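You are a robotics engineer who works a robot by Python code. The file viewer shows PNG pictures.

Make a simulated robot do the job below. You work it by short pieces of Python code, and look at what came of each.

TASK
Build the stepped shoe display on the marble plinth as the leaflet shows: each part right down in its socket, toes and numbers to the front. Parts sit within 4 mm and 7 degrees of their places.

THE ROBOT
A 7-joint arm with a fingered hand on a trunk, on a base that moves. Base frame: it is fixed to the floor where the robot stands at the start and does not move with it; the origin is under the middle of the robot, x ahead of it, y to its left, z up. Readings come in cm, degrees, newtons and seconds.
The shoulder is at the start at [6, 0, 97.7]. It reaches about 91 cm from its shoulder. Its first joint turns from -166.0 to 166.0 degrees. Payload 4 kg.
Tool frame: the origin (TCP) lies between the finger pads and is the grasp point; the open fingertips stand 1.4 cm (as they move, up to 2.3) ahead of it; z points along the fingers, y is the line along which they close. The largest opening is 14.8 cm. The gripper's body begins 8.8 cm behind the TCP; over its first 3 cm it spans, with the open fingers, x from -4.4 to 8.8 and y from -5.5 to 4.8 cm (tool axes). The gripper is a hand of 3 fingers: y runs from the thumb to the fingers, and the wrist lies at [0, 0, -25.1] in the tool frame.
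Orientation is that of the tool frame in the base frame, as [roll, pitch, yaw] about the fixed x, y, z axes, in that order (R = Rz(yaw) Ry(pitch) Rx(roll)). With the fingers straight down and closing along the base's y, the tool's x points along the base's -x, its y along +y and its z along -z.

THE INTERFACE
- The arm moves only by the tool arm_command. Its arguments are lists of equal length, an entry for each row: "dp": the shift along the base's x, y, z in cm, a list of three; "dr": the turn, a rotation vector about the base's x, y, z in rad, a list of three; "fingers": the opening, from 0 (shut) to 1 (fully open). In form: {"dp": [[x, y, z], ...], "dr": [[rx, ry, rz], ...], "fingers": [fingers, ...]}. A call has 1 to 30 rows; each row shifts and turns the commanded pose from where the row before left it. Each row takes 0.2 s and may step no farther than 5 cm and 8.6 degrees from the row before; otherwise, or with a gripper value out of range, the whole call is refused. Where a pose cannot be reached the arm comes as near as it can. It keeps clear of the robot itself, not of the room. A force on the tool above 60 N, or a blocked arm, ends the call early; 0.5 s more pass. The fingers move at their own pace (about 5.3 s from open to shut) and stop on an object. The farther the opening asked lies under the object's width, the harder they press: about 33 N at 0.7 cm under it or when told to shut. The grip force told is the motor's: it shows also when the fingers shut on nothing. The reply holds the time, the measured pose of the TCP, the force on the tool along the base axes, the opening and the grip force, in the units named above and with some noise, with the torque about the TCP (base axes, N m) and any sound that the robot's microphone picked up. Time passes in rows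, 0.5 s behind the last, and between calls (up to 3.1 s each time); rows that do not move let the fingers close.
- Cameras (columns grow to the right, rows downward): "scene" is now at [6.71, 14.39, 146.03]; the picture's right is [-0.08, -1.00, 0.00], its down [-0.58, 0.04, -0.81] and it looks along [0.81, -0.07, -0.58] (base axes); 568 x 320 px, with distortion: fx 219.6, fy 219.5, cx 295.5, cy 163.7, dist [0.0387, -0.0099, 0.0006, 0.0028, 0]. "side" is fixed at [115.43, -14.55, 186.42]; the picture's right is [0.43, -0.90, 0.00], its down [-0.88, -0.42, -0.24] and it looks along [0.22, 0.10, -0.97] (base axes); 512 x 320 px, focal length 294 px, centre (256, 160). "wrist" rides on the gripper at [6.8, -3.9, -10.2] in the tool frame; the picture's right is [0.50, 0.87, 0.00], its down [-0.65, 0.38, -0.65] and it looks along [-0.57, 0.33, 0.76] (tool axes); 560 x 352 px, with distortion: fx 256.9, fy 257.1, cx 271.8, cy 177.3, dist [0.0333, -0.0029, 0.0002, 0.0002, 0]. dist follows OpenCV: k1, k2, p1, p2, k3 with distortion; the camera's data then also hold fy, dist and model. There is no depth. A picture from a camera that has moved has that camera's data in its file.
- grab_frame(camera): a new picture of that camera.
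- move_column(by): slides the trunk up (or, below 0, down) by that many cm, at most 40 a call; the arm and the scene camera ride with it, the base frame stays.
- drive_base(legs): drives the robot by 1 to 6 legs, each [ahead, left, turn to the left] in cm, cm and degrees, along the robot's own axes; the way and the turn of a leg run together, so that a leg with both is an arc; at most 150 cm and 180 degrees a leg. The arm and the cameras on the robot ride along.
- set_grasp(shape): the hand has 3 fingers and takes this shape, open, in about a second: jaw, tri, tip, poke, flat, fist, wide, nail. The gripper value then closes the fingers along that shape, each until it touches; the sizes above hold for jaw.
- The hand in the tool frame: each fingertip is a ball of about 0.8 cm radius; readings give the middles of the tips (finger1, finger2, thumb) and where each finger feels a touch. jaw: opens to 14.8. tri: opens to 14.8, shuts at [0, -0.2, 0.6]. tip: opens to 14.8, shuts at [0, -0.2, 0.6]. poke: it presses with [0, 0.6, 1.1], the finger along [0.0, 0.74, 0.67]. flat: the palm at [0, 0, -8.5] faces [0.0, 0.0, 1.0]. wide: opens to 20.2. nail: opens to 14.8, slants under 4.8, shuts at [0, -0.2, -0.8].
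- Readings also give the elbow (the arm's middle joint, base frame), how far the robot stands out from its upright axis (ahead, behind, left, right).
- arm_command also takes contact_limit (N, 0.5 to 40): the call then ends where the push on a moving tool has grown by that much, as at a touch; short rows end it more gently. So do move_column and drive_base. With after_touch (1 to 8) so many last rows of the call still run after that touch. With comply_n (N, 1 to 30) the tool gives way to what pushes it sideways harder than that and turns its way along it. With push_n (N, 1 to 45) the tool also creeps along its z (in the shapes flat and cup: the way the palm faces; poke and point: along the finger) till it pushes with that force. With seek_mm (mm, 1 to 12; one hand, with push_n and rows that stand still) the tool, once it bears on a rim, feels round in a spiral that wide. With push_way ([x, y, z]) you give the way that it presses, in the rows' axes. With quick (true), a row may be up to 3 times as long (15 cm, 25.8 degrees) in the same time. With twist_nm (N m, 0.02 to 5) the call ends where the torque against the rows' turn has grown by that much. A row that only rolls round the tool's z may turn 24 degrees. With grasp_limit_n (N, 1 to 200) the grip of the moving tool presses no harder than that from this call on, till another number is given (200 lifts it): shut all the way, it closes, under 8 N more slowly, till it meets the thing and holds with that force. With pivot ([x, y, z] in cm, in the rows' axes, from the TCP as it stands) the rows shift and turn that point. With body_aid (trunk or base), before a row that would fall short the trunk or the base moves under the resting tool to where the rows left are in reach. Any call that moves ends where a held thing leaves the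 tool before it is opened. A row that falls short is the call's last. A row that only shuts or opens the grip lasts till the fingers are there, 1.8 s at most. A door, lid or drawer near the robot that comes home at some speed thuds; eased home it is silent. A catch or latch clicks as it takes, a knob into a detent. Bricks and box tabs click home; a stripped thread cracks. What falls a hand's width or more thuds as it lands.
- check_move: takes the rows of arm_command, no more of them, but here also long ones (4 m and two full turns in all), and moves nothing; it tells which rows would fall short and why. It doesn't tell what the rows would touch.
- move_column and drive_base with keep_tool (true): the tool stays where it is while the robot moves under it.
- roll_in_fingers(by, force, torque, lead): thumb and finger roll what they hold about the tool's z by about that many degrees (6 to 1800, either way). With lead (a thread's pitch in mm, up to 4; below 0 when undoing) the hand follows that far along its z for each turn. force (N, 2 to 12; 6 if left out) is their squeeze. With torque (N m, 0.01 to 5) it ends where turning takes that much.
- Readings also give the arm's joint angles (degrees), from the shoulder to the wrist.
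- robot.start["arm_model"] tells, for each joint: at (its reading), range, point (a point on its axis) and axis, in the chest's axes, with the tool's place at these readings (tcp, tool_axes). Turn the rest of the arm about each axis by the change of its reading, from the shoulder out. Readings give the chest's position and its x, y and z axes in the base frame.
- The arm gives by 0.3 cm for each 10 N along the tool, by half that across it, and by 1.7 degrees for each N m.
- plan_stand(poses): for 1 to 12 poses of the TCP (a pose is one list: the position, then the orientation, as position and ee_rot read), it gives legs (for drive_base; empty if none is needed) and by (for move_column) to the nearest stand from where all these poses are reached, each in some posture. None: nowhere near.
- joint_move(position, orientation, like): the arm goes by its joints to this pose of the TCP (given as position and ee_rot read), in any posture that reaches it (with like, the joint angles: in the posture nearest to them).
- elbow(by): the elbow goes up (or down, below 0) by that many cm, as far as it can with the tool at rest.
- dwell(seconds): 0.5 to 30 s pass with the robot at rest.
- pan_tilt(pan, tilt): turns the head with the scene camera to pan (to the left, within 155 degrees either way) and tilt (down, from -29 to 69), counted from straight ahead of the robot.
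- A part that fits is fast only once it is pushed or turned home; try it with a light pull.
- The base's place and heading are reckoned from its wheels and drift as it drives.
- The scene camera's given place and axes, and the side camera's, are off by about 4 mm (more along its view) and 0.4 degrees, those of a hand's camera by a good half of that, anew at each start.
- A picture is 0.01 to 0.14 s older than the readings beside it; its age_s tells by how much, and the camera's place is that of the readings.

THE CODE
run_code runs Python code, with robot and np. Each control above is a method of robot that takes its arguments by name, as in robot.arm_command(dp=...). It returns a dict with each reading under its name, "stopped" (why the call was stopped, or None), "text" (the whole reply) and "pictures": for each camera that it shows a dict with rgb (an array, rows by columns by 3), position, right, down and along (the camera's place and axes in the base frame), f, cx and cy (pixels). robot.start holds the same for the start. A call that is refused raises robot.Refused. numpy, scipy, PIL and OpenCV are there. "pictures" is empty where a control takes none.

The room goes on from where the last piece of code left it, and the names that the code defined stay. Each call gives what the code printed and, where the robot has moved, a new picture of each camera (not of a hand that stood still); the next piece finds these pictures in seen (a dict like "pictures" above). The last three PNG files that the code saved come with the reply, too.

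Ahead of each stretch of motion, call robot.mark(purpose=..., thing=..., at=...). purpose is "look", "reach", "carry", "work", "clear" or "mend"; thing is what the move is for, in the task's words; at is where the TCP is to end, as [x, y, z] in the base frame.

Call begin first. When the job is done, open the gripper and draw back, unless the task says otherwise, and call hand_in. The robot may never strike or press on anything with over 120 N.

Request:
begin()

```text
The code runs in /workdir/runs/start0.
t: 0.0
position: [37.2, -7.83, 109.81]
ee_rot: [179.8, 0.0, 180.0]
force: [-0.2, -0.7, 0.1]
torque: [0.01, -0.02, 0.02]
finger_gap: 14.79
grasp_force: 0.0
shape: jaw
fingertips: [[7.13, 4.07, 0.58], [-7.14, 4.11, 0.62], [0.0, -8.2, 0.61]]
joint angles: [18.6, -12.1, 1.9, 101.2, 1.0, 89.5, -106.7]
elbow: [2.86, 1.36, 131.28]
trunk travel left (down, up): [-41.2, 17.8]
robot x, y, heading: [-0.05, -0.22, 0.1]
stands out: [45.4, 28.5, 32.7, 26.1]
chest position: [2.46, -0.09, 97.86]
chest axes: [[0.9997, 0.0, -0.026], [0.0, 1.0, -0.0001], [0.026, 0.0001, 0.9997]]
head pan, tilt: [-4.6, 34.3]
at 0 s; pictures: scene, wrist, side
```

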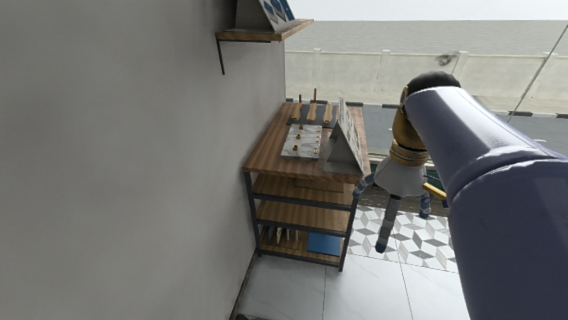

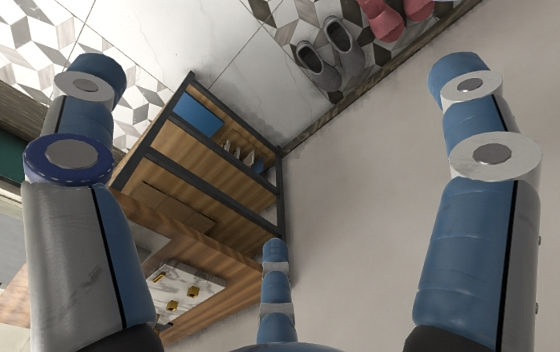

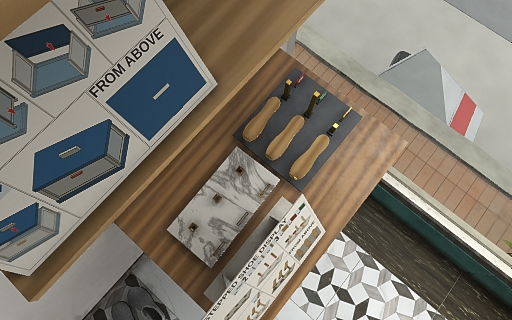

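```python
from PIL import Image
import cv2
print(robot.start.keys())
for k,v in robot.start['pictures'].items():
    print(k,{a:(b if a!='rgb' else b.shape) for a,b in v.items()})
def crop(p,box,s,name):
    im=Image.fromarray(p['rgb'] if isinstance(p,dict) else p).crop(box)
    im=im.resize((int(im.width*s),int(im.height*s)),Image.LANCZOS); im.save(name)
P=robot.start['pictures']
crop(P['side'],(150,40,400,320),4,'a.png')
crop(P['scene'],(230,70,400,200),6,'b.png')
print(robot.start['arm_model'])
```

```text
dict_keys(['stopped', 'text', 't', 'position', 'ee_rot', 'force', 'torque', 'finger_gap', 'grasp_force', 'shape', 'fingertips', 'joint angles', 'elbow', 'trunk travel left (down, up)', 'robot x, y, heading', 'stands out', 'chest position', 'chest axes', 'head pan, tilt', 'pictures', 'arm_model'])
scene {'position': array([  6.71,  14.39, 146.03]), 'right': array([-0.0794, -0.9968,  0.0021]), 'down': array([-0.5827,  0.0447, -0.8114]), 'along': array([ 0.8088, -0.0656, -0.5844]), 'f': 219.6, 'cx': 295.5, 'cy': 163.7, 'fy': 219.5, 'dist': array([ 0.0387, -0.0099,  0.0006,  0.0028,  0.    ]), 'model': 'radial', 'age_s': 0.118, 'rgb': (320, 568, 3)}
wrist {'position': array([ 30.27, -11.99, 120.  ]), 'right': array([-0.4998,  0.8662,  0.0024]), 'down': array([0.6548, 0.3761, 0.6555]), 'along': array([ 0.5669,  0.3292, -0.7551]), 'f': 256.9, 'cx': 271.8, 'cy': 177.3, 'fy': 257.1, 'dist': array([ 0.0333, -0.0029,  0.0002,  0.0002,  0.    ]), 'model': 'radial', 'age_s': 0.128, 'rgb': (352, 560, 3)}
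side {'position': array([115.43, -14.55, 186.42]), 'right': array([ 0.4285, -0.9035,  0.    ]), 'down': array([-0.876 , -0.4155, -0.2447]), 'along': array([ 0.2211,  0.1049, -0.9696]), 'f': 294.2, 'cx': 256.0, 'cy': 160.0, 'age_s': 0.126, 'rgb': (320, 512, 3)}
{'at': [18.59, -12.13, 1.93, 101.18, 0.99, 89.53, -106.71], 'range': [[-164.0, 164.0], [-84.0, 118.0], [-147.0, 147.0], [2.0, 147.0], [-164.0, 164.0], [-115.0, 115.0], [-172.0, 172.0]], 'point': [[3.89, 0.0, -16.29], [3.47, -0.01, -0.11], [1.2, 0.67, 9.71], [-0.69, 1.23, 33.47], [9.07, -1.7, 37.55], [30.11, -8.02, 38.46], [30.48, -8.0, 31.47]], 'axis': [[0.026, 0.0001, -0.9997], [0.3187, 0.9478, 0.0083], [-0.2245, 0.067, 0.9722], [0.2875, 0.9578, 0.0004], [0.957, -0.2872, 0.0413], [0.2867, 0.9578, 0.0178], [0.0525, 0.0028, -0.9986]], 'slides': [False, False, False, False, False, False, False], 'tcp': [31.43, -7.95, 13.42], 'tool_axes': [[-0.9986, -0.0003, -0.0525], [-0.0005, 1.0, 0.0028], [0.0525, 0.0028, -0.9986]]}
at 0 s; pictures: a.png, b.png
```

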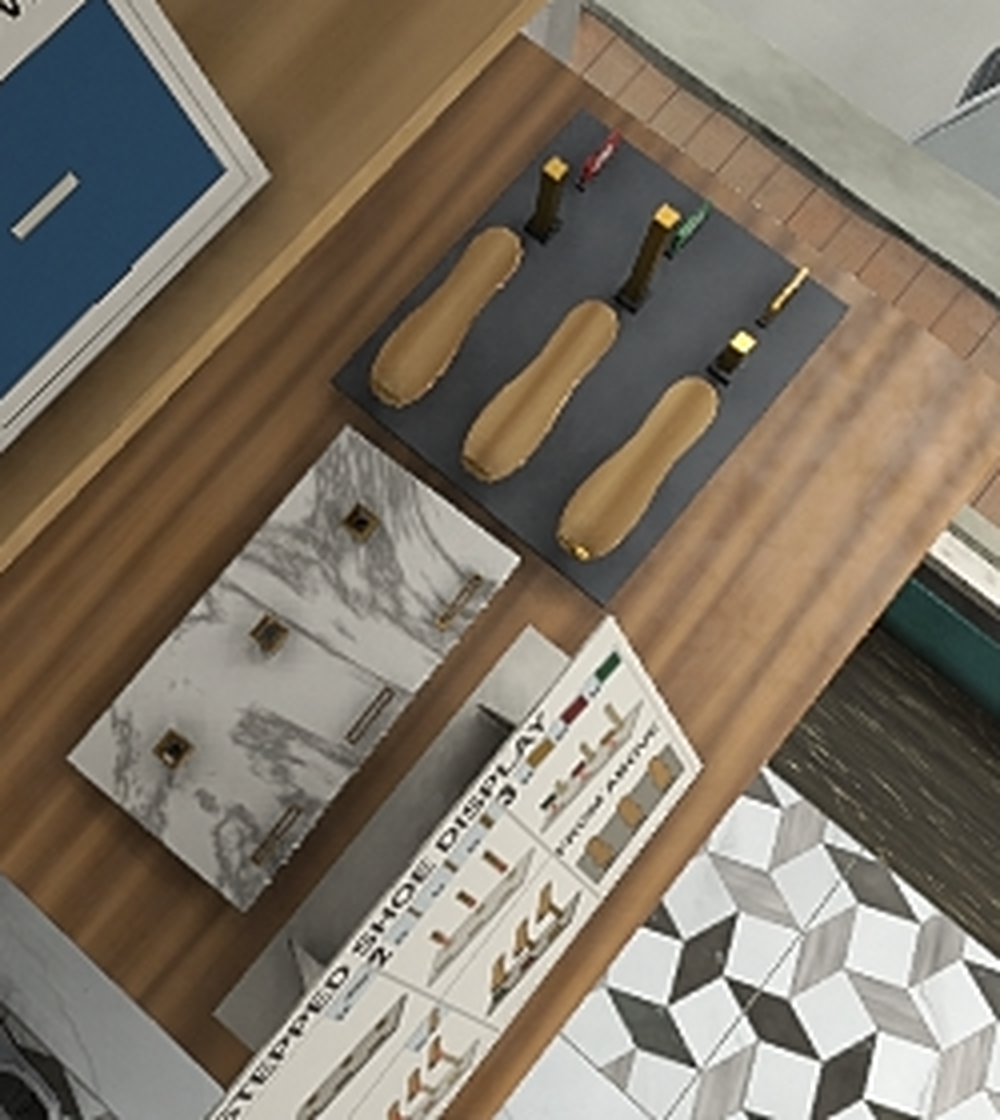

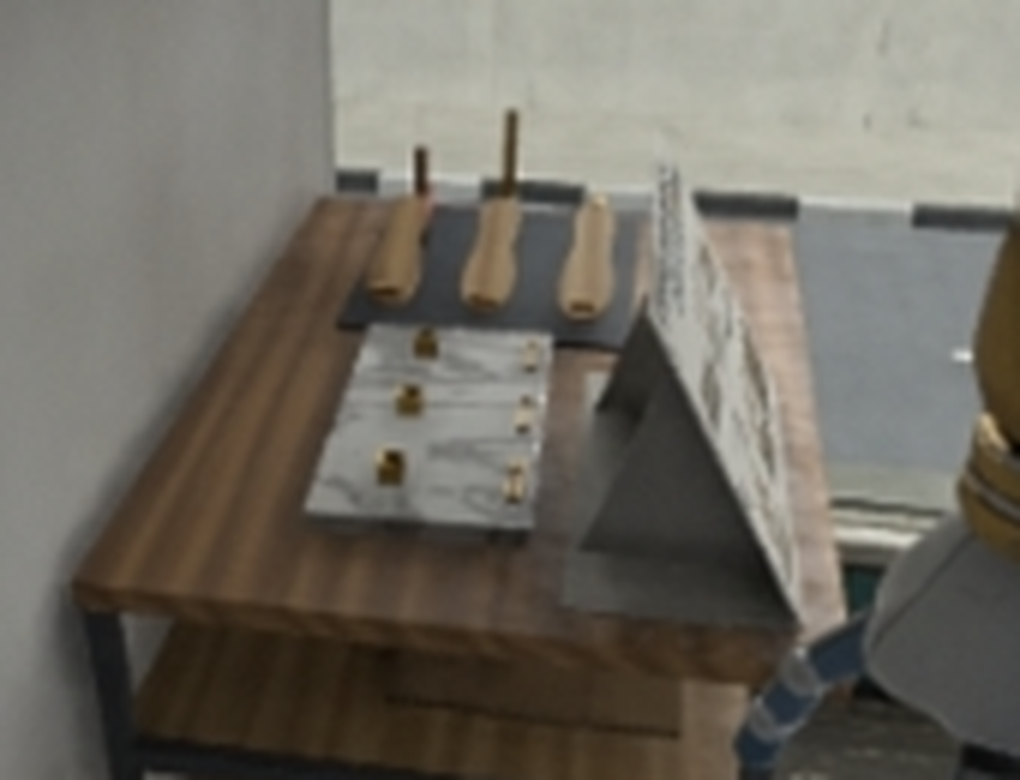

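```python
from scipy.spatial.transform import Rotation as Rot
np.set_printoptions(precision=2,suppress=True,linewidth=160)
def Kd(p):
    K=np.array([[p['f'],0,p['cx']],[0,p.get('fy',p['f']),p['cy']],[0,0,1.]])
    return K,np.array(p.get('dist',np.zeros(5)),float)
def Rc(p): return np.array([p['right'],p['down'],p['along']],float)
def ray(p,uv):
    K,d=Kd(p)
    n=cv2.undistortPoints(np.array([[uv]],float),K,d)[0,0]
    r=Rc(p).T@np.array([n[0],n[1],1]); return r/np.linalg.norm(r)
def onz(p,uv,z):
    r=ray(p,uv); o=np.array(p['position']); return o+r*(z-o[2])/r[2]
def proj(p,X):
    K,d=Kd(p); X=np.atleast_2d(np.array(X,float))
    c=(X-p['position'])@Rc(p).T
    return cv2.projectPoints(c.reshape(-1,1,3),np.zeros(3),np.zeros(3),K,d)[0].reshape(-1,2)
def tri(obs):
    A=np.zeros((3,3));b=np.zeros(3)
    for p,uv in obs:
        r=ray(p,uv);M=np.eye(3)-np.outer(r,r);A+=M;b+=M@p['position']
    X=np.linalg.solve(A,b)
    return X,[np.round(proj(p,X)[0]-uv,1) for p,uv in obs]
def grab(cam,n=8):
    fs=[]
    for i in range(n):
        r=robot.grab_frame(camera=cam); fs.append(r['pictures'][cam])
    p=dict(fs[-1]); p['rgbf']=np.mean([f['rgb'].astype(float) for f in fs],0)
    p['rgb']=p['rgbf'].round().astype(np.uint8)
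    for k in ['position','right','down','along']:
        p[k]=np.mean([f[k] for f in fs],0)
    return p
S0=grab('side',12);C0=grab('scene',12);W0=grab('wrist',6)
sa=lambda x,y:(150+x/4-.5,40+y/4-.5)
sb=lambda x,y:(230+x/6-.5,70+y/6-.5)
for n,a,b in [('pl near-left',(68,758),(305,513)),('pl near-right',(245,910),(530,528)),('pl far-right',(521,558),(553,333)),('pl far-left',(347,426),(372,324)),
 ('sock1',(172,747),(390,457)),('sock2',(268,632),(409,390)),('sock3',(360,520),(427,335)),('postM',(555,167),(421,149)),('postL',(667,215),(512,112)),('mat nl',(331,381),(336,326)),('tab far left',(524,33),(320,198)),('leaf top far',(610,617),(670,165))]:
    print(n,*tri([(S0,sa(*a)),(C0,sb(*b))]))
crop(S0,(195,185,335,320),8,'a.png')
crop(S0,(0,0,512,320),3,'b.png')
crop(C0,(0,0,568,320),3,'c.png')
```

```text
pl near-left [103.78  14.38  81.93] [array([-0.5, -0.3]), array([0.4, 0.1])]
pl near-right [99.44 -5.06 82.26] [array([-0.8, -0.7]), array([0.7, 0.1])]
pl far-right [136.54 -13.63  82.43] [array([-0.9, -0.7]), array([0.6, 0.1])]
pl far-left [140.99   5.95  82.09] [array([-0.7, -0.5]), array([0.4, 0.1])]
sock1 [108.65   6.35  84.34] [array([-0.8, -0.6]), array([0.6, 0.1])]
sock2 [120.8    3.5   84.53] [array([-1. , -0.7]), array([0.7, 0.1])]
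sock3 [133.12   0.61  84.36] [array([-0.7, -0.6]), array([0.5, 0.1])]
postM [167.77  -1.98  92.48] [array([-0.9, -0.7]), array([0.5, 0.1])]
postL [164.93 -12.66  97.55] [array([-1.3, -1. ]), array([0.7, 0.1])]
mat nl [144.84   9.77  80.12] [array([-0.8, -0.6]), array([0.5, 0.1])]
tab far left [188.29   9.59  78.9 ] [array([-2. , -1.6]), array([1.2, 0.4])]
leaf top far [131.13 -21.9  102.53] [array([0.8, 0.7]), array([-0.5, -0. ])]
at 0 s; pictures: a.png, b.png, c.png
```

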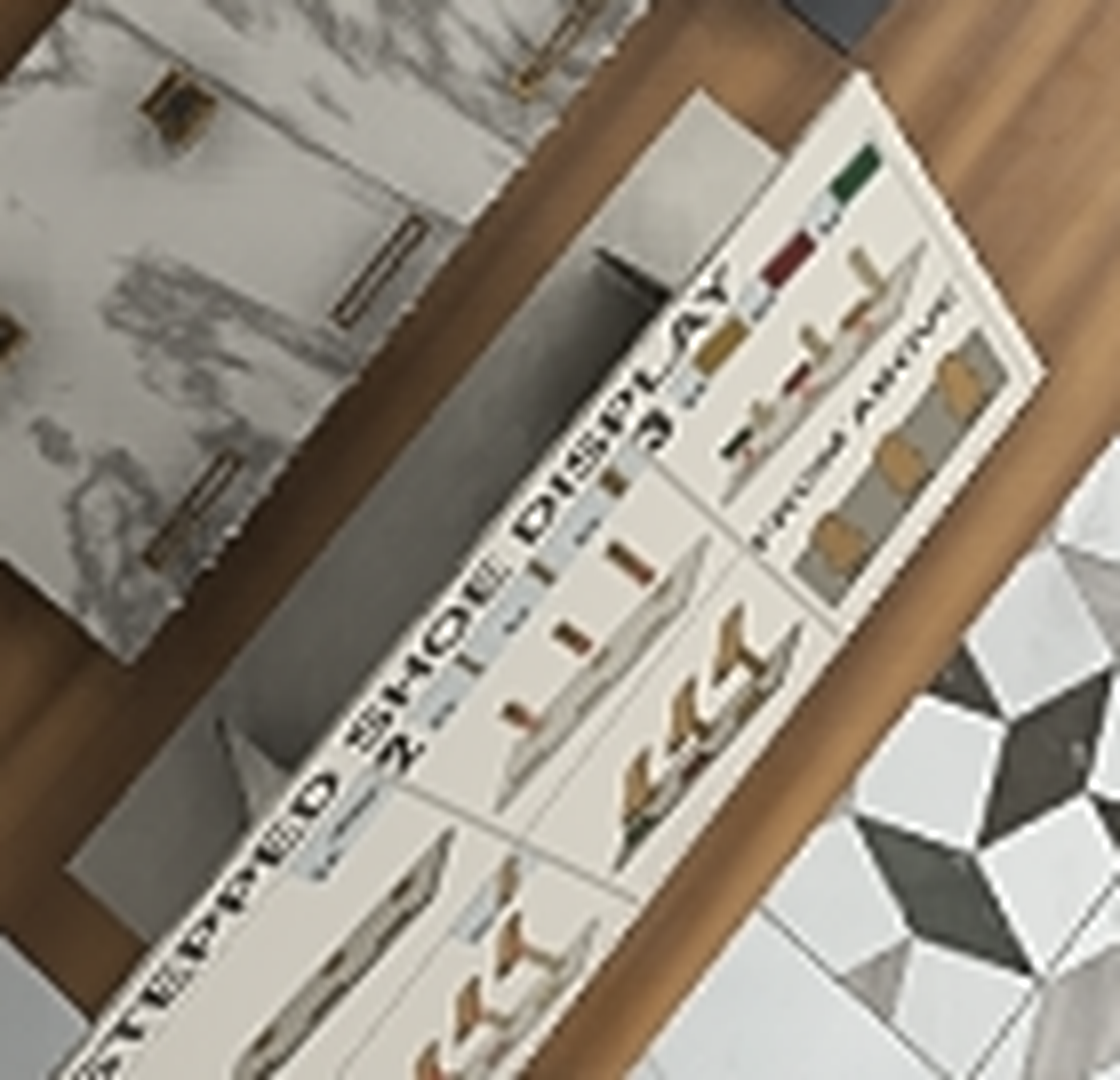

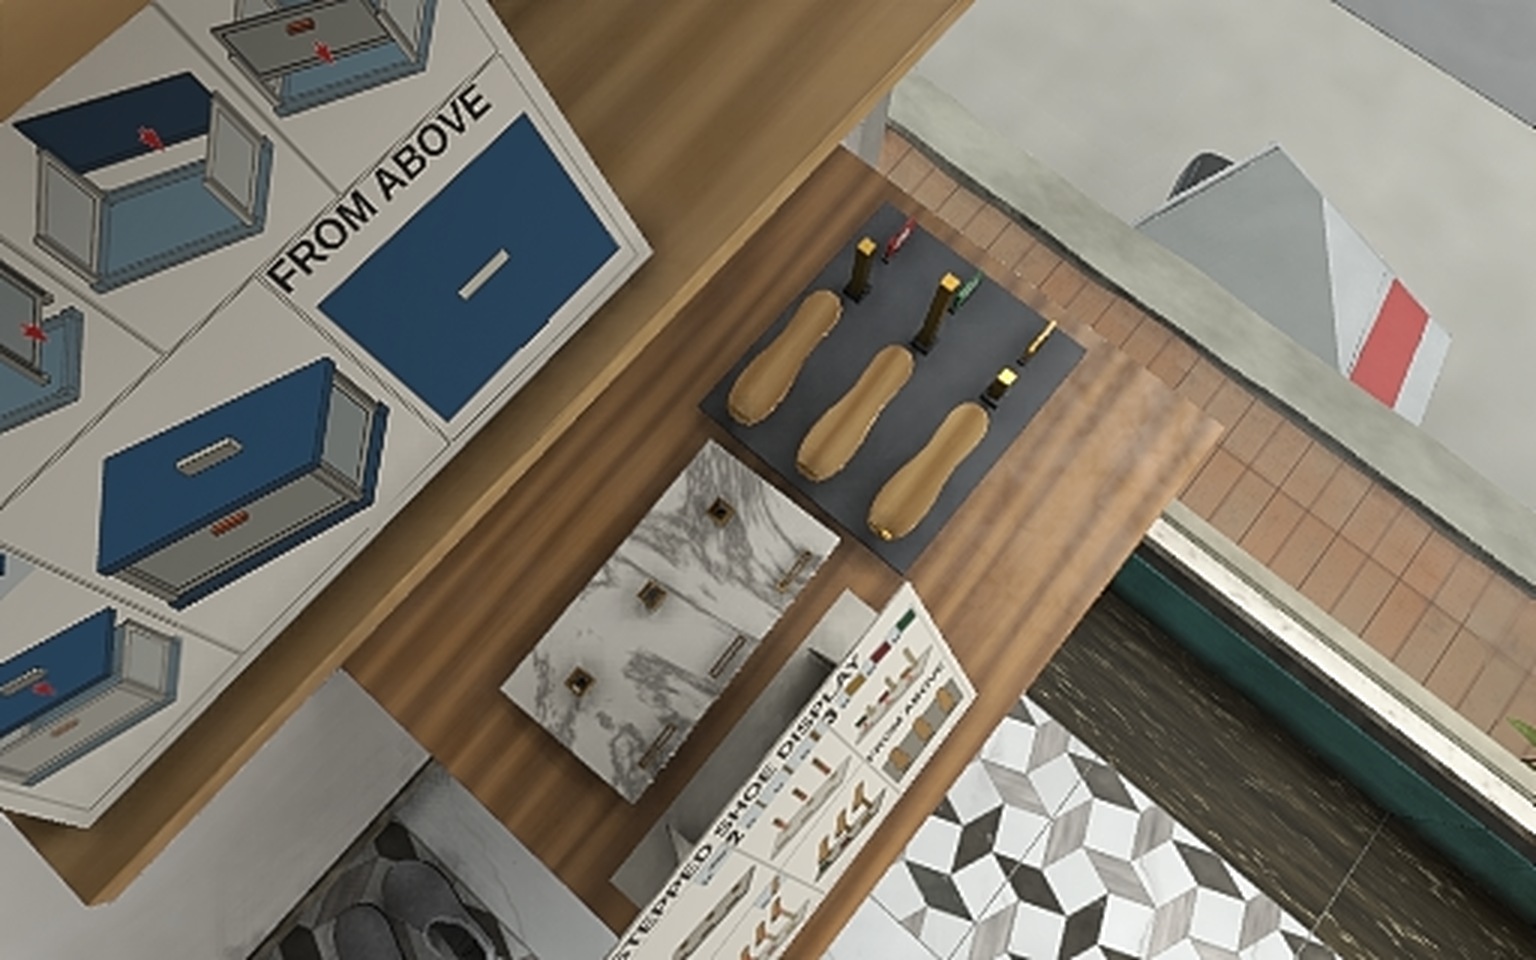

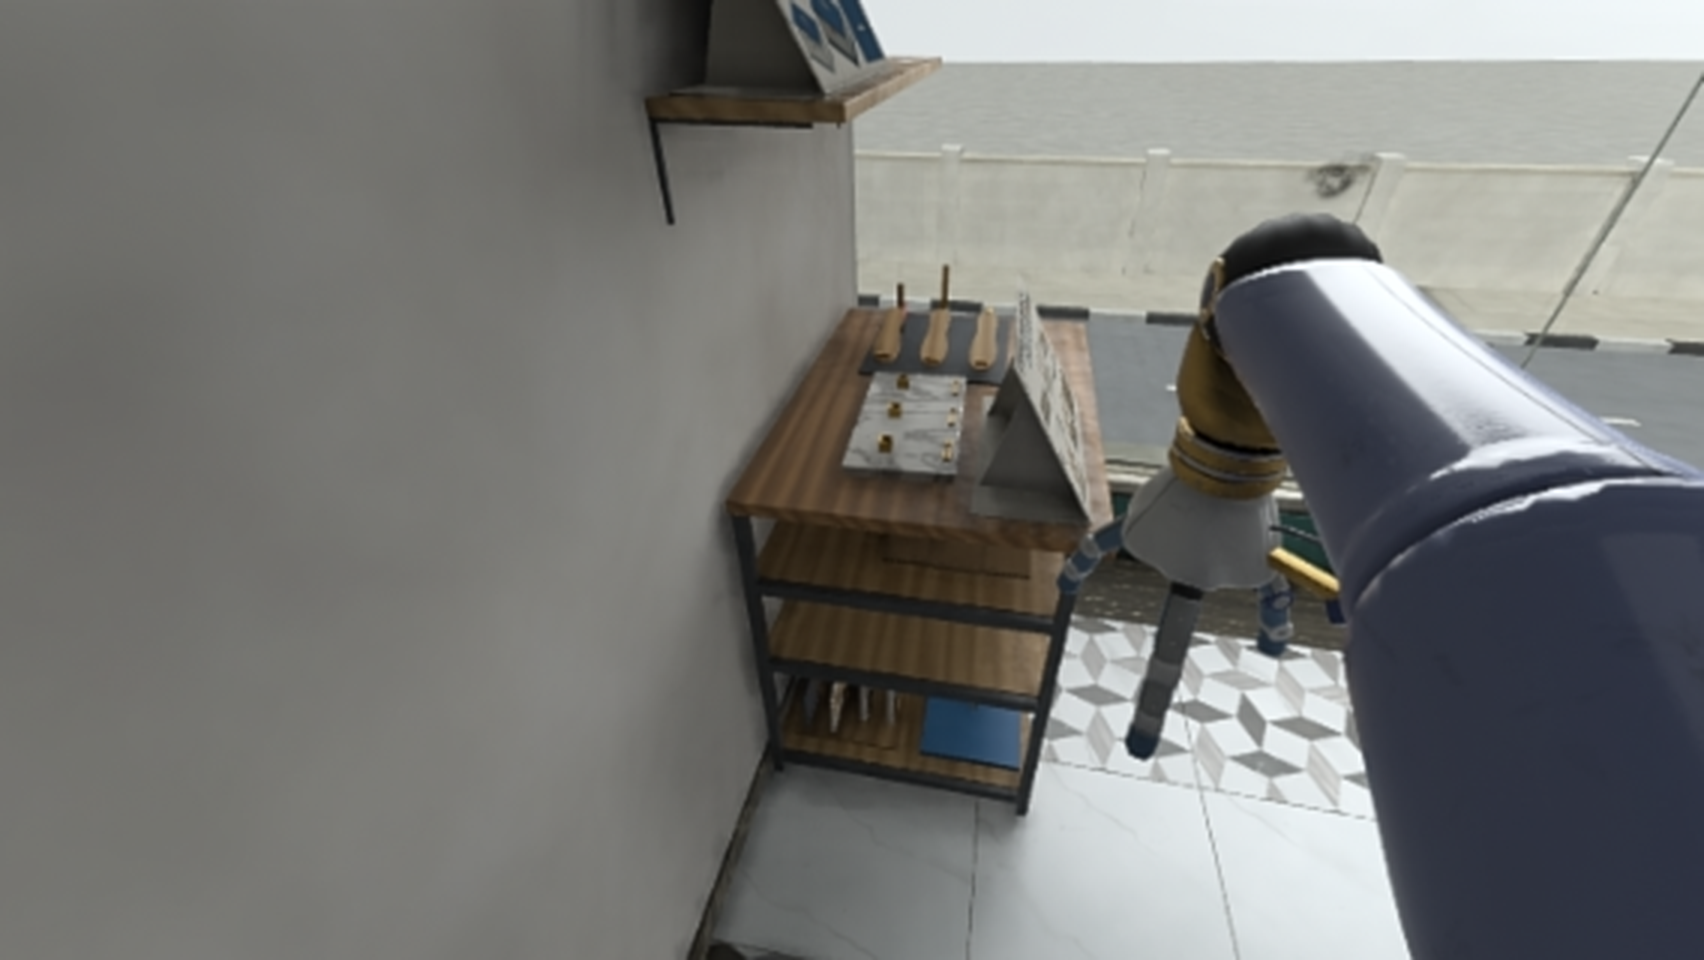

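```python
th=np.radians(-13.0)
U=np.array([np.cos(th),np.sin(th),0]);V=np.array([-np.sin(th),np.cos(th),0]);Z=np.array([0,0,1.])
RT=np.array([U,V,Z]).T
def T(X): return np.asarray(X)@RT
def B(t): return np.asarray(t)@RT.T
s3=lambda x,y:(x/3-.5,y/3-.5)
for n,uv,z in [('tab nl',(728,497),80),('tab fr',(1085,322),80),('tab fl',(850,309),80),('leg nr floor',(1022,815),0),('leg nl floor',(778,770),0),('wall floor',(700,950),0),('darkstrip',(1100,618),0),('green',(1120,555),0),('leaf base nl',(970,513),80),('leaf base nr',(1090,522),80)]:
    print('C',n,T(onz(C0,s3(*uv),z)))
for n,uv,z in [('tab fr',(1223,428),80),('tab fl',(843,145),80),('tab front',(808,958),80),('tab near',(430,755),80),('dark',(1030,688),0),('green',(1110,585),0),('green',(1536,890),0),('mat nl',(698,405),80.3),('mat fl',(888,202),80.3),('mat fr',(1086,349),80.3),('mat nr',(903,573),80.3),('leaf base fl',(848,589),80),('leaf base nl',(610,880),80),('leaf bottom right',(976,694),80),
  ('pl',(500,688),82.2),('pl',(633,803),82.2),('pl',(841,538),82.2),('pl',(710,439),82.2)]:
    print('S',n,T(onz(S0,s3(*uv),z)))
X,e=tri([(S0,s3(88,903)),(C0,s3(840,105))]);print('shelf corner',T(X),e)
print('robot',T([0,0,0]))
X,e=tri([(S0,s3(907,582)),(C0,s3(1021,293))]);print('leaf top',T(X),e)
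```

```text
C tab nl [88.69 55.53 80.  ]
C tab fr [178.53 -11.36  80.  ]
C tab fl [179.07  52.25  80.  ]
C leg nr floor [85.95 -2.78  0.  ]
C leg nl floor [88.12 54.4   0.  ]
C wall floor [50.38 58.78  0.  ]
C darkstrip [150.01 -26.9    0.  ]
C green [180.27 -36.64   0.  ]
C leaf base nl [90.35 14.71 80.  ]
C leaf base nr [90.87 -4.42 80.  ]
S tab fr [177.81 -12.11  80.  ]
S tab fl [180.51  50.18  80.  ]
S tab front [97.25 -8.23 80.  ]
S tab near [86.99 38.97 80.  ]
S dark [151.55 -28.2    0.  ]
S green [179.64 -29.49   0.  ]
S green [ 181.02 -127.22    0.  ]
S mat nl [138.95  41.74  80.3 ]
S mat fl [177.11  40.02  80.3 ]
S mat fr [175.87   7.37  80.3 ]
S mat nr [137.82   8.69  80.3 ]
S leaf base fl [132.19  12.74  80.  ]
S leaf base nl [89.78 13.94 80.  ]
S leaf bottom right [131.69  -6.46  80.  ]
S pl [97.93 37.21 82.2 ]
S pl [97.92 17.1  82.2 ]
S pl [136.21  17.07  82.2 ]
S pl [136.05  37.23  82.2 ]
shelf corner [ 86.47  33.11 137.68] [array([-1.5, -0.6]), array([0.6, 0.4])]
robot [0. 0. 0.]
leaf top [132.77   8.57 102.38] [array([-0.1, -0.1]), array([ 0.1, -0. ])]
at 0 s; pictures: none, as the robot has not moved
```

```python
robot.mark(purpose="look",thing="floor on the way to the table's front",at=[37.2,-7.8,109.8])
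r=robot.pan_tilt(pan=-35,tilt=52)
print(r['text'])
C1=grab('scene',4)
im=cv2.resize(C1['rgb'],None,fx=3,fy=3,interpolation=cv2.INTER_CUBIC)
for u in range(-25,200,25):
    for v in range(-125,75,25):
        X=B([u,v,0])
        if (X-C1['position'])@C1['along']>20:
            q=((proj(C1,X)[0]+.5)*3)
            if 0<q[0]<1704 and 0<q[1]<960:
                q=tuple(int(a) for a in q)
                cv2.circle(im,q,3,(255,0,0),-1);cv2.putText(im,f"{u},{v}",q,0,.45,(255,0,0),1)
Image.fromarray(im).save('a.png')
for uv in [(333,100),(303,45),(335,20),(360,5),(400,40)]: print(T(onz(W0,uv,2)))
```

```text
t: 1.4
position: [37.16, -7.93, 109.68]
ee_rot: [179.8, 0.0, 180.0]
force: [-0.2, -1.3, -0.5]
torque: [-0.04, 0.0, 0.03]
finger_gap: 14.79
grasp_force: 0.1
shape: jaw
fingertips: [[7.13, 4.07, 0.58], [-7.14, 4.11, 0.62], [0.0, -8.2, 0.61]]
joint angles: [18.7, -12.1, 2.1, 101.5, 1.1, 89.3, -106.6]
elbow: [2.73, 1.24, 131.35]
trunk travel left (down, up): [-41.2, 17.8]
robot x, y, heading: [-0.05, -0.22, 0.1]
stands out: [45.4, 28.5, 30.6, 26.1]
chest position: [2.46, -0.09, 97.86]
chest axes: [[0.9997, 0.0, -0.026], [0.0, 1.0, -0.0001], [0.026, 0.0001, 0.9997]]
head pan, tilt: [-34.9, 52.1]
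[50.94 53.21  2.  ]
[44.53 24.83  2.  ]
[30.01 27.5   2.  ]
[20.61 30.6   2.  ]
[16.38 52.86  2.  ]
at 1 s; pictures: scene, wrist, side, a.png
```

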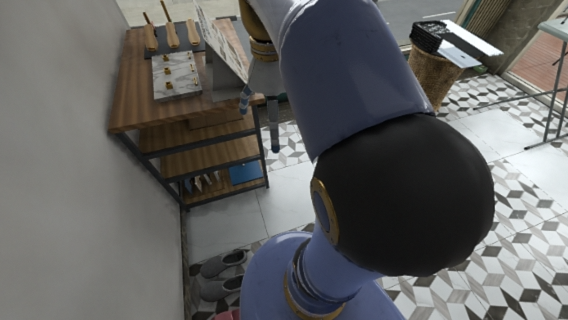

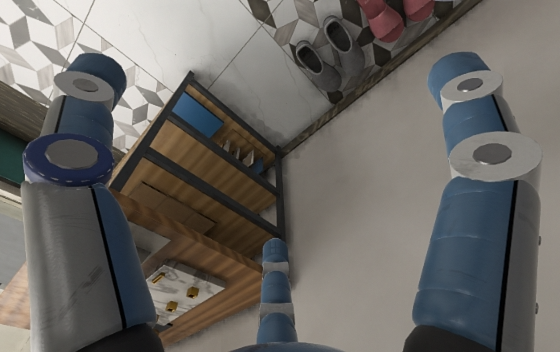

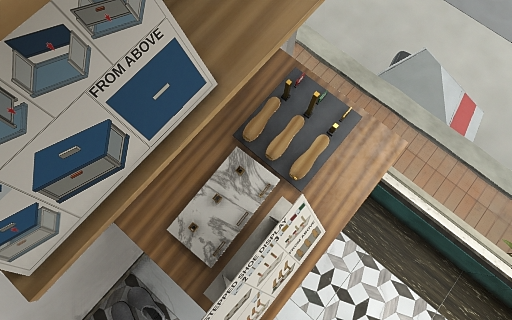

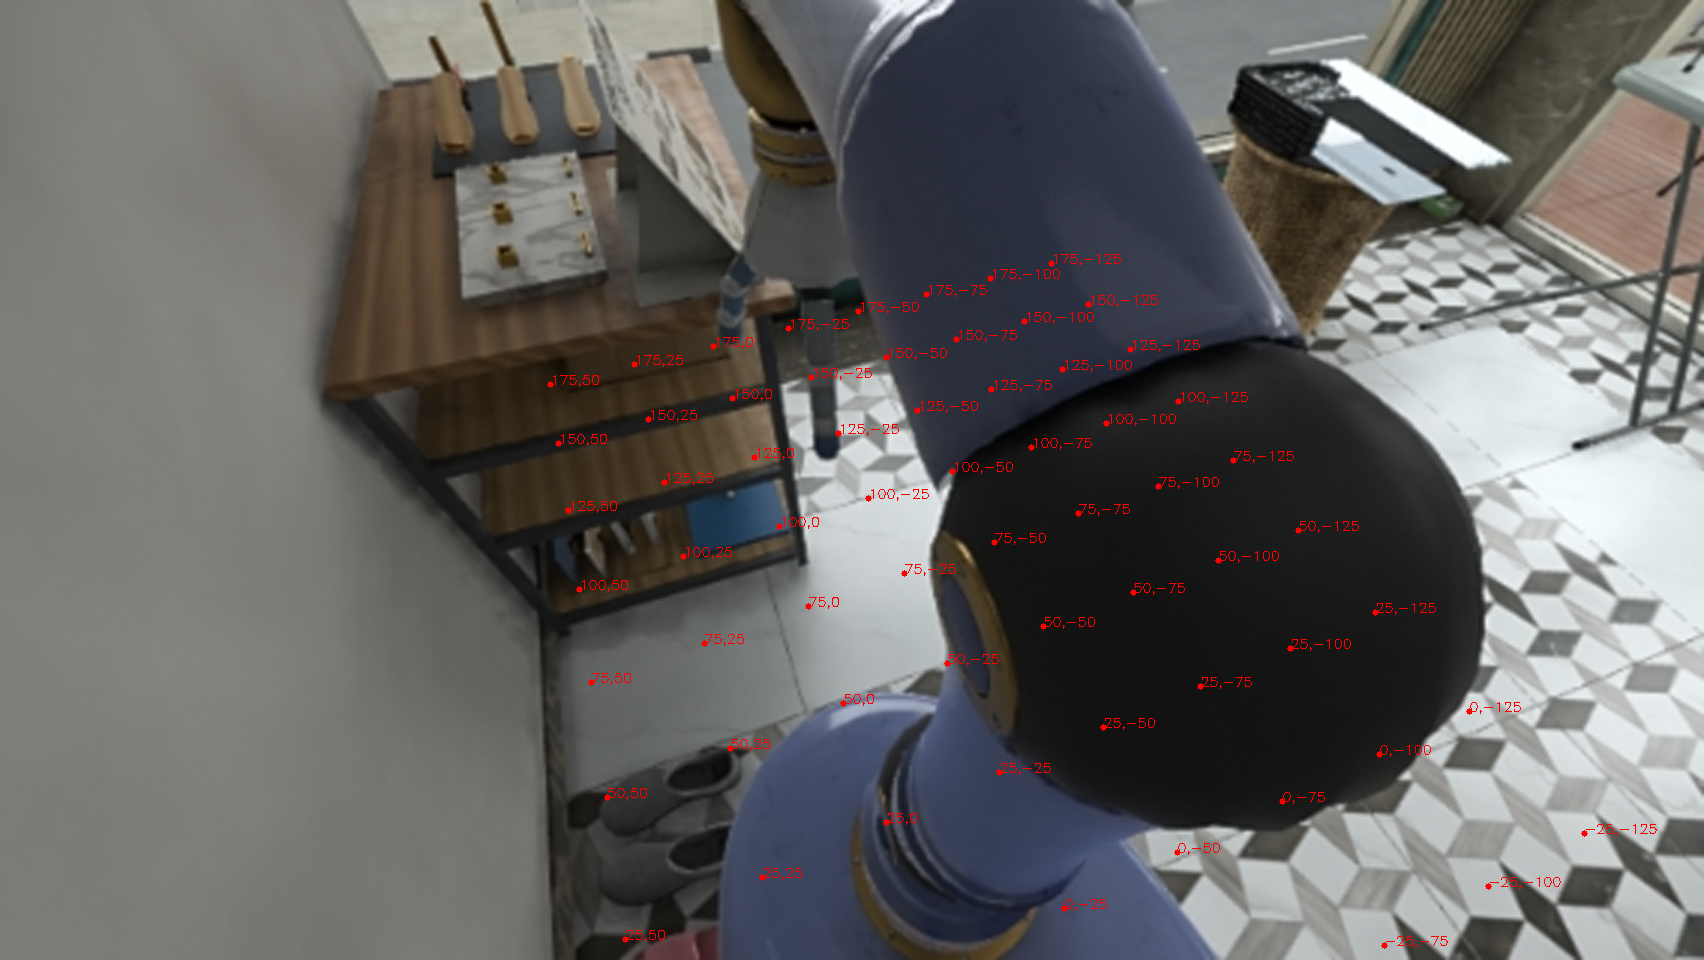

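```python
robot.mark(purpose="reach",thing="front of the table with the marble plinth",at=[float(a) for a in B([123,-19,109.8])])
r=robot.drive_base(legs=[[28,-58,0]])
print(r['text'])
def grid(p,name,s=3):
    im=cv2.resize(p['rgb'],None,fx=s,fy=s,interpolation=cv2.INTER_CUBIC)
    for u in range(-25,200,25):
        for v in range(-150,75,25):
            X=B([u,v,0])
            d=X-p['position']
            if d@p['along']/np.linalg.norm(d)>.5:
                q=((proj(p,X)[0]+.5)*s)
                if 0<q[0]<im.shape[1] and 0<q[1]<im.shape[0]:
                    q=tuple(int(a) for a in q)
                    cv2.circle(im,q,3,(255,0,0),-1);cv2.putText(im,f"{u},{v}",q,0,.45,(255,0,0),1)
    Image.fromarray(im).save(name)
C2=grab('scene',4);grid(C2,'a.png')
```

```text
t: 5.0
position: [64.17, -66.33, 109.46]
ee_rot: [179.8, -0.1, 178.6]
force: [-0.7, -0.1, -0.7]
torque: [-0.01, -0.03, -0.02]
finger_gap: 14.79
grasp_force: 0.1
shape: jaw
fingertips: [[7.13, 4.07, 0.58], [-7.14, 4.11, 0.62], [0.0, -8.2, 0.61]]
joint angles: [18.1, -6.9, 3.2, 97.9, 0.6, 89.1, -105.0]
elbow: [33.02, -57.44, 131.49]
trunk travel left (down, up): [-41.2, 17.8]
robot x, y, heading: [27.48, -57.17, -1.3]
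stands out: [45.2, 30.7, 30.6, 29.5]
chest position: [27.3, -57.49, 97.7]
chest axes: [[0.9997, -0.0233, 0.0], [0.0233, 0.9997, -0.0002], [0.0, 0.0002, 1.0]]
head pan, tilt: [-34.9, 52.1]
at 5 s; pictures: scene, wrist, side, a.png
```

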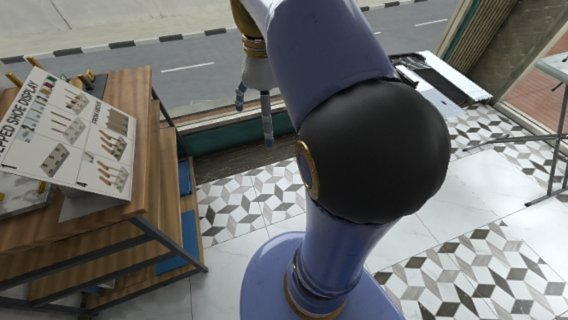

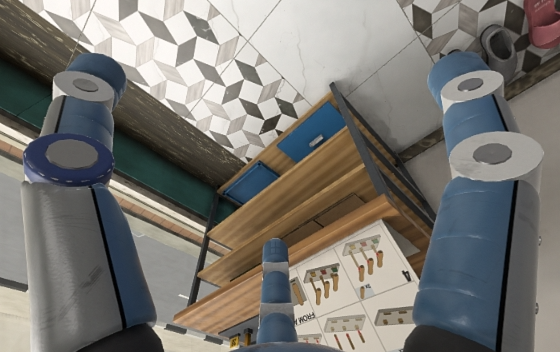

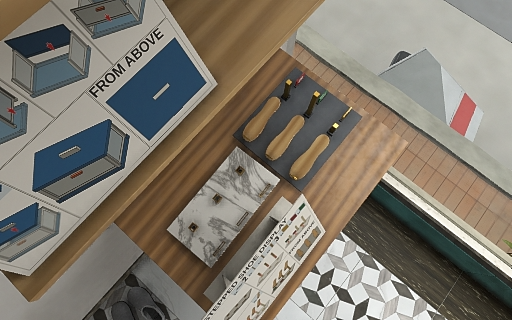

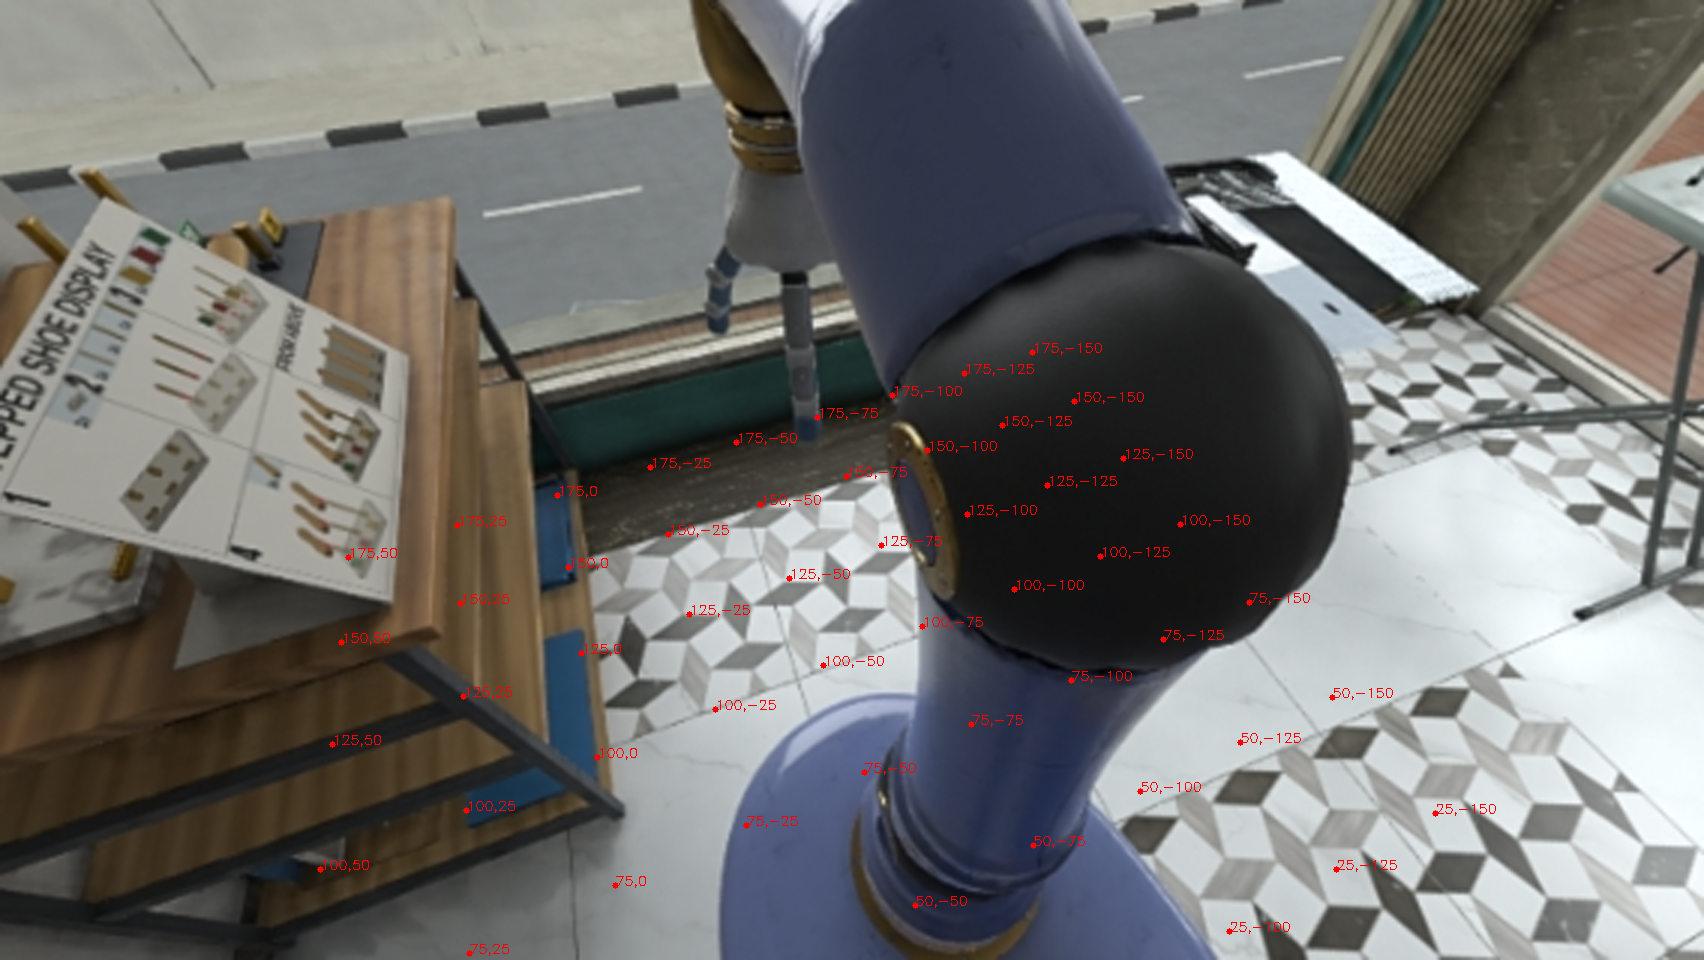

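```python
W2=grab('wrist',8);C2=grab('scene',10)
def rect(p,O,ex,ey,w,h,s):
    xs,ys=np.meshgrid(np.arange(int(w*s))/s,np.arange(int(h*s))/s)
    X=np.array(O)+xs[...,None]*np.array(ex)+ys[...,None]*np.array(ey)
    q=proj(p,X.reshape(-1,3)).reshape(xs.shape+(2,)).astype(np.float32)
    return cv2.remap(p['rgb'],q[...,0],q[...,1],cv2.INTER_CUBIC)
TRl=B([132.5,8.57,102.4]);BRl=B([132,-6.46,80]);BLl=B([89.8,-4.8,80])
ex=(BRl-BLl)/np.linalg.norm(BRl-BLl);ey=(BRl-TRl)/np.linalg.norm(BRl-TRl)
OL=TRl-ex*46-ey*3
Image.fromarray(np.vstack([rect(p,OL,ex,ey,50,33,20) for p in (S0,C2)])).save('a.png')
def rpy(R): return list(Rot.from_matrix(R).as_euler('xyz',degrees=True))
Rdown=np.array([[-1,0,0],[0,1,0],[0,0,-1.]])
def Rx(a): return Rot.from_euler('x',a,degrees=True).as_matrix()
def Ry(a): return Rot.from_euler('y',a,degrees=True).as_matrix()
def Rz(a): return Rot.from_euler('z',a,degrees=True).as_matrix()
for pts in ([[173,36,86]],[[173,25,86]],[[104.5,30.6,92]],[[173,36,86],[117,19,87]]):
    try:
        r=robot.plan_stand(poses=[[float(a) for a in list(B(t))+rpy(RT@Rdown)] for t in pts]);print(pts,r['text'])
    except Exception as e: print(e)
```

```text
[[173, 36, 86]] legs: None
by: None
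[[173, 25, 86]] legs: [[105.0, -7.5, 0.0], [0.0, 0.0, 15.0]]
by: 10.0
[[104.5, 30.6, 92]] legs: [[30.0, 52.5, 0.0]]
by: 0.0
[[173, 36, 86], [117, 19, 87]] legs: None
by: None
at 5 s; pictures: scene, wrist, side, a.png
```

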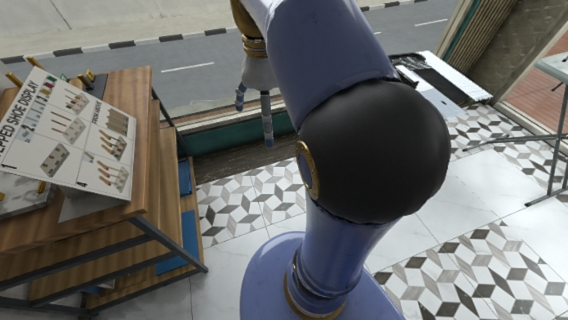

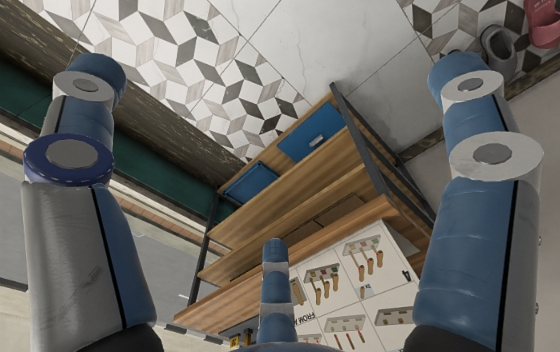

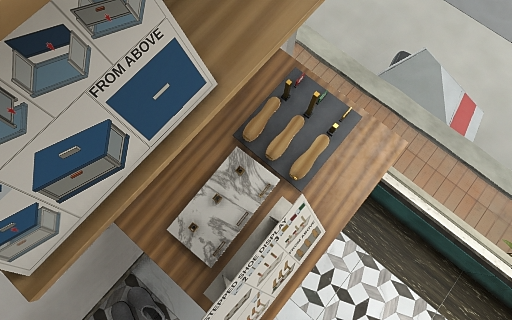

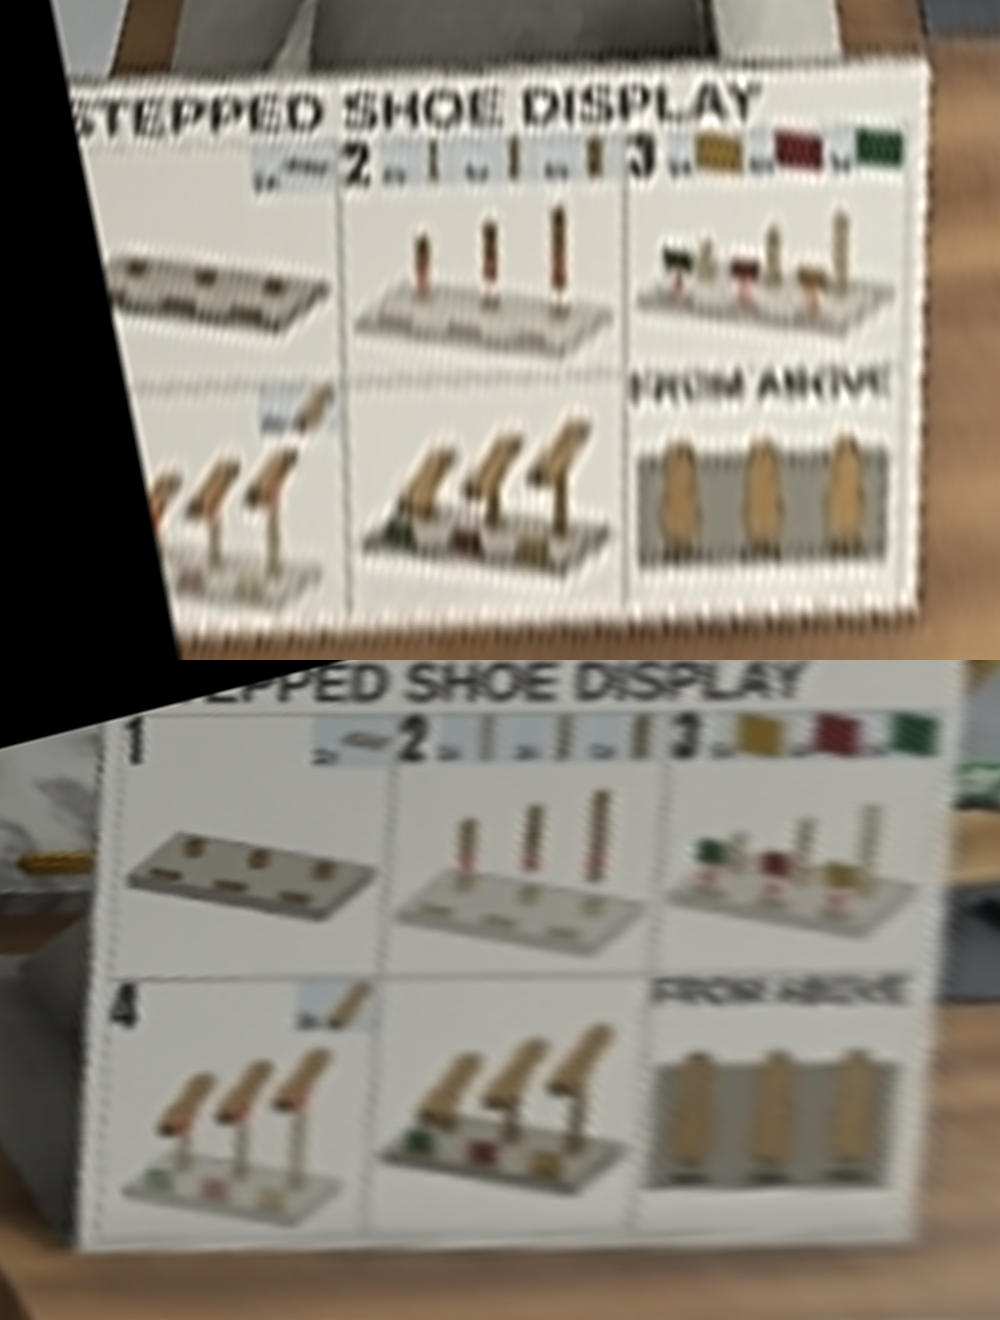

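```python
def leg_to(cur,Tt,hT):
    x,y,h=cur; tgt=B([Tt[0],Tt[1],0]); dh=(hT-13)-h
    d=(Rz(h).T@np.array([tgt[0]-x,tgt[1]-y,0]))[:2]; t=np.radians(dh)
    Vm=np.eye(2) if abs(t)<1e-6 else np.array([[np.sin(t),-(1-np.cos(t))],[1-np.cos(t),np.sin(t)]])/t
    a=np.linalg.solve(Vm,d); return [float(a[0]),float(a[1]),float(dh)]
lg=leg_to(r0:=[27.48,-57.17,-1.3],(128,-54),88);print(lg)
robot.mark(purpose="reach",thing="front of the table with the marble plinth",at=[float(a) for a in B([137,-17,109.8])])
r=robot.drive_base(legs=[lg])
print(r['text']);print(T(list(r['robot x, y, heading'][:2])+[0]))
r=robot.pan_tilt(pan=-12,tilt=42)
```

```text
[57.72612927224854, -75.91477791403233, 76.3]
t: 10.2
position: [128.72, -48.17, 109.69]
ee_rot: [179.8, 0.0, -105.0]
force: [-0.3, 0.3, 0.2]
torque: [-0.02, 0.0, 0.03]
finger_gap: 14.79
grasp_force: 0.1
shape: jaw
fingertips: [[7.13, 4.07, 0.58], [-7.14, 4.11, 0.62], [0.0, -8.2, 0.61]]
joint angles: [18.1, -6.9, 3.2, 97.9, 0.5, 89.1, -105.0]
elbow: [112.81, -76.1, 131.72]
trunk travel left (down, up): [-41.2, 17.8]
robot x, y, heading: [111.63, -82.06, 75.0]
stands out: [45.2, 29.6, 30.6, 32.3]
chest position: [111.62, -81.76, 97.74]
chest axes: [[0.2593, 0.9658, -0.0001], [-0.9658, 0.2593, 0.0001], [0.0001, 0.0, 1.0]]
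head pan, tilt: [-34.9, 52.1]
cut short: leg 1
[127.23 -54.85   0.  ]
at 11 s; pictures: scene, wrist, side
```

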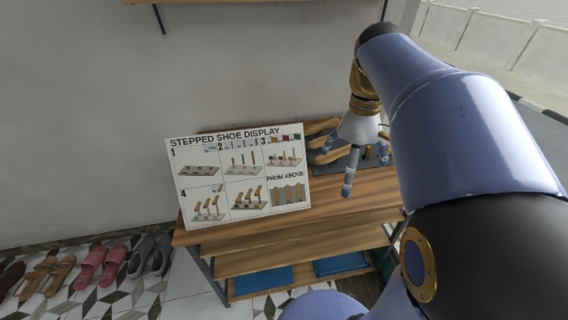

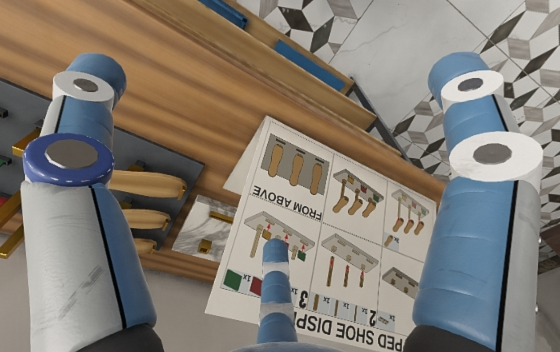

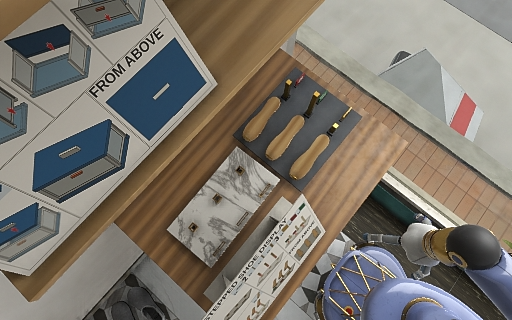

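```python
W3=grab('wrist',10);C3=grab('scene',12);S3=grab('side',8)
im=Image.fromarray(W3['rgb']).crop((200,105,440,352)).rotate(180).resize((240*5,247*5),Image.LANCZOS);im.save('a.png')
crop(C3,(280,90,420,220),8,'b.png')
crop(S3,(290,160,512,320),6,'c.png')
for n,X in [('tcp',r['position'])]: print(proj(S3,X),proj(C3,X))
Rt=Rot.from_euler('xyz',r['ee_rot'],degrees=True).as_matrix()
for t in r['fingertips']: print((proj(S3,np.array(r['position'])+Rt@t)+.5-[290,160])*6,(proj(C3,np.array(r['position'])+Rt@t)+.5-[280,90])*8)
```

```text
[[399.8 244.3]] [[352.66 164.97]]
[[745.84 703.9 ]] [[544.71 819.84]]
[[459.46 471.68]] [[373.47 489.94]]
[[760.83 357.4 ]] [[837.68 581.03]]
at 11 s; pictures: a.png, b.png, c.png
```

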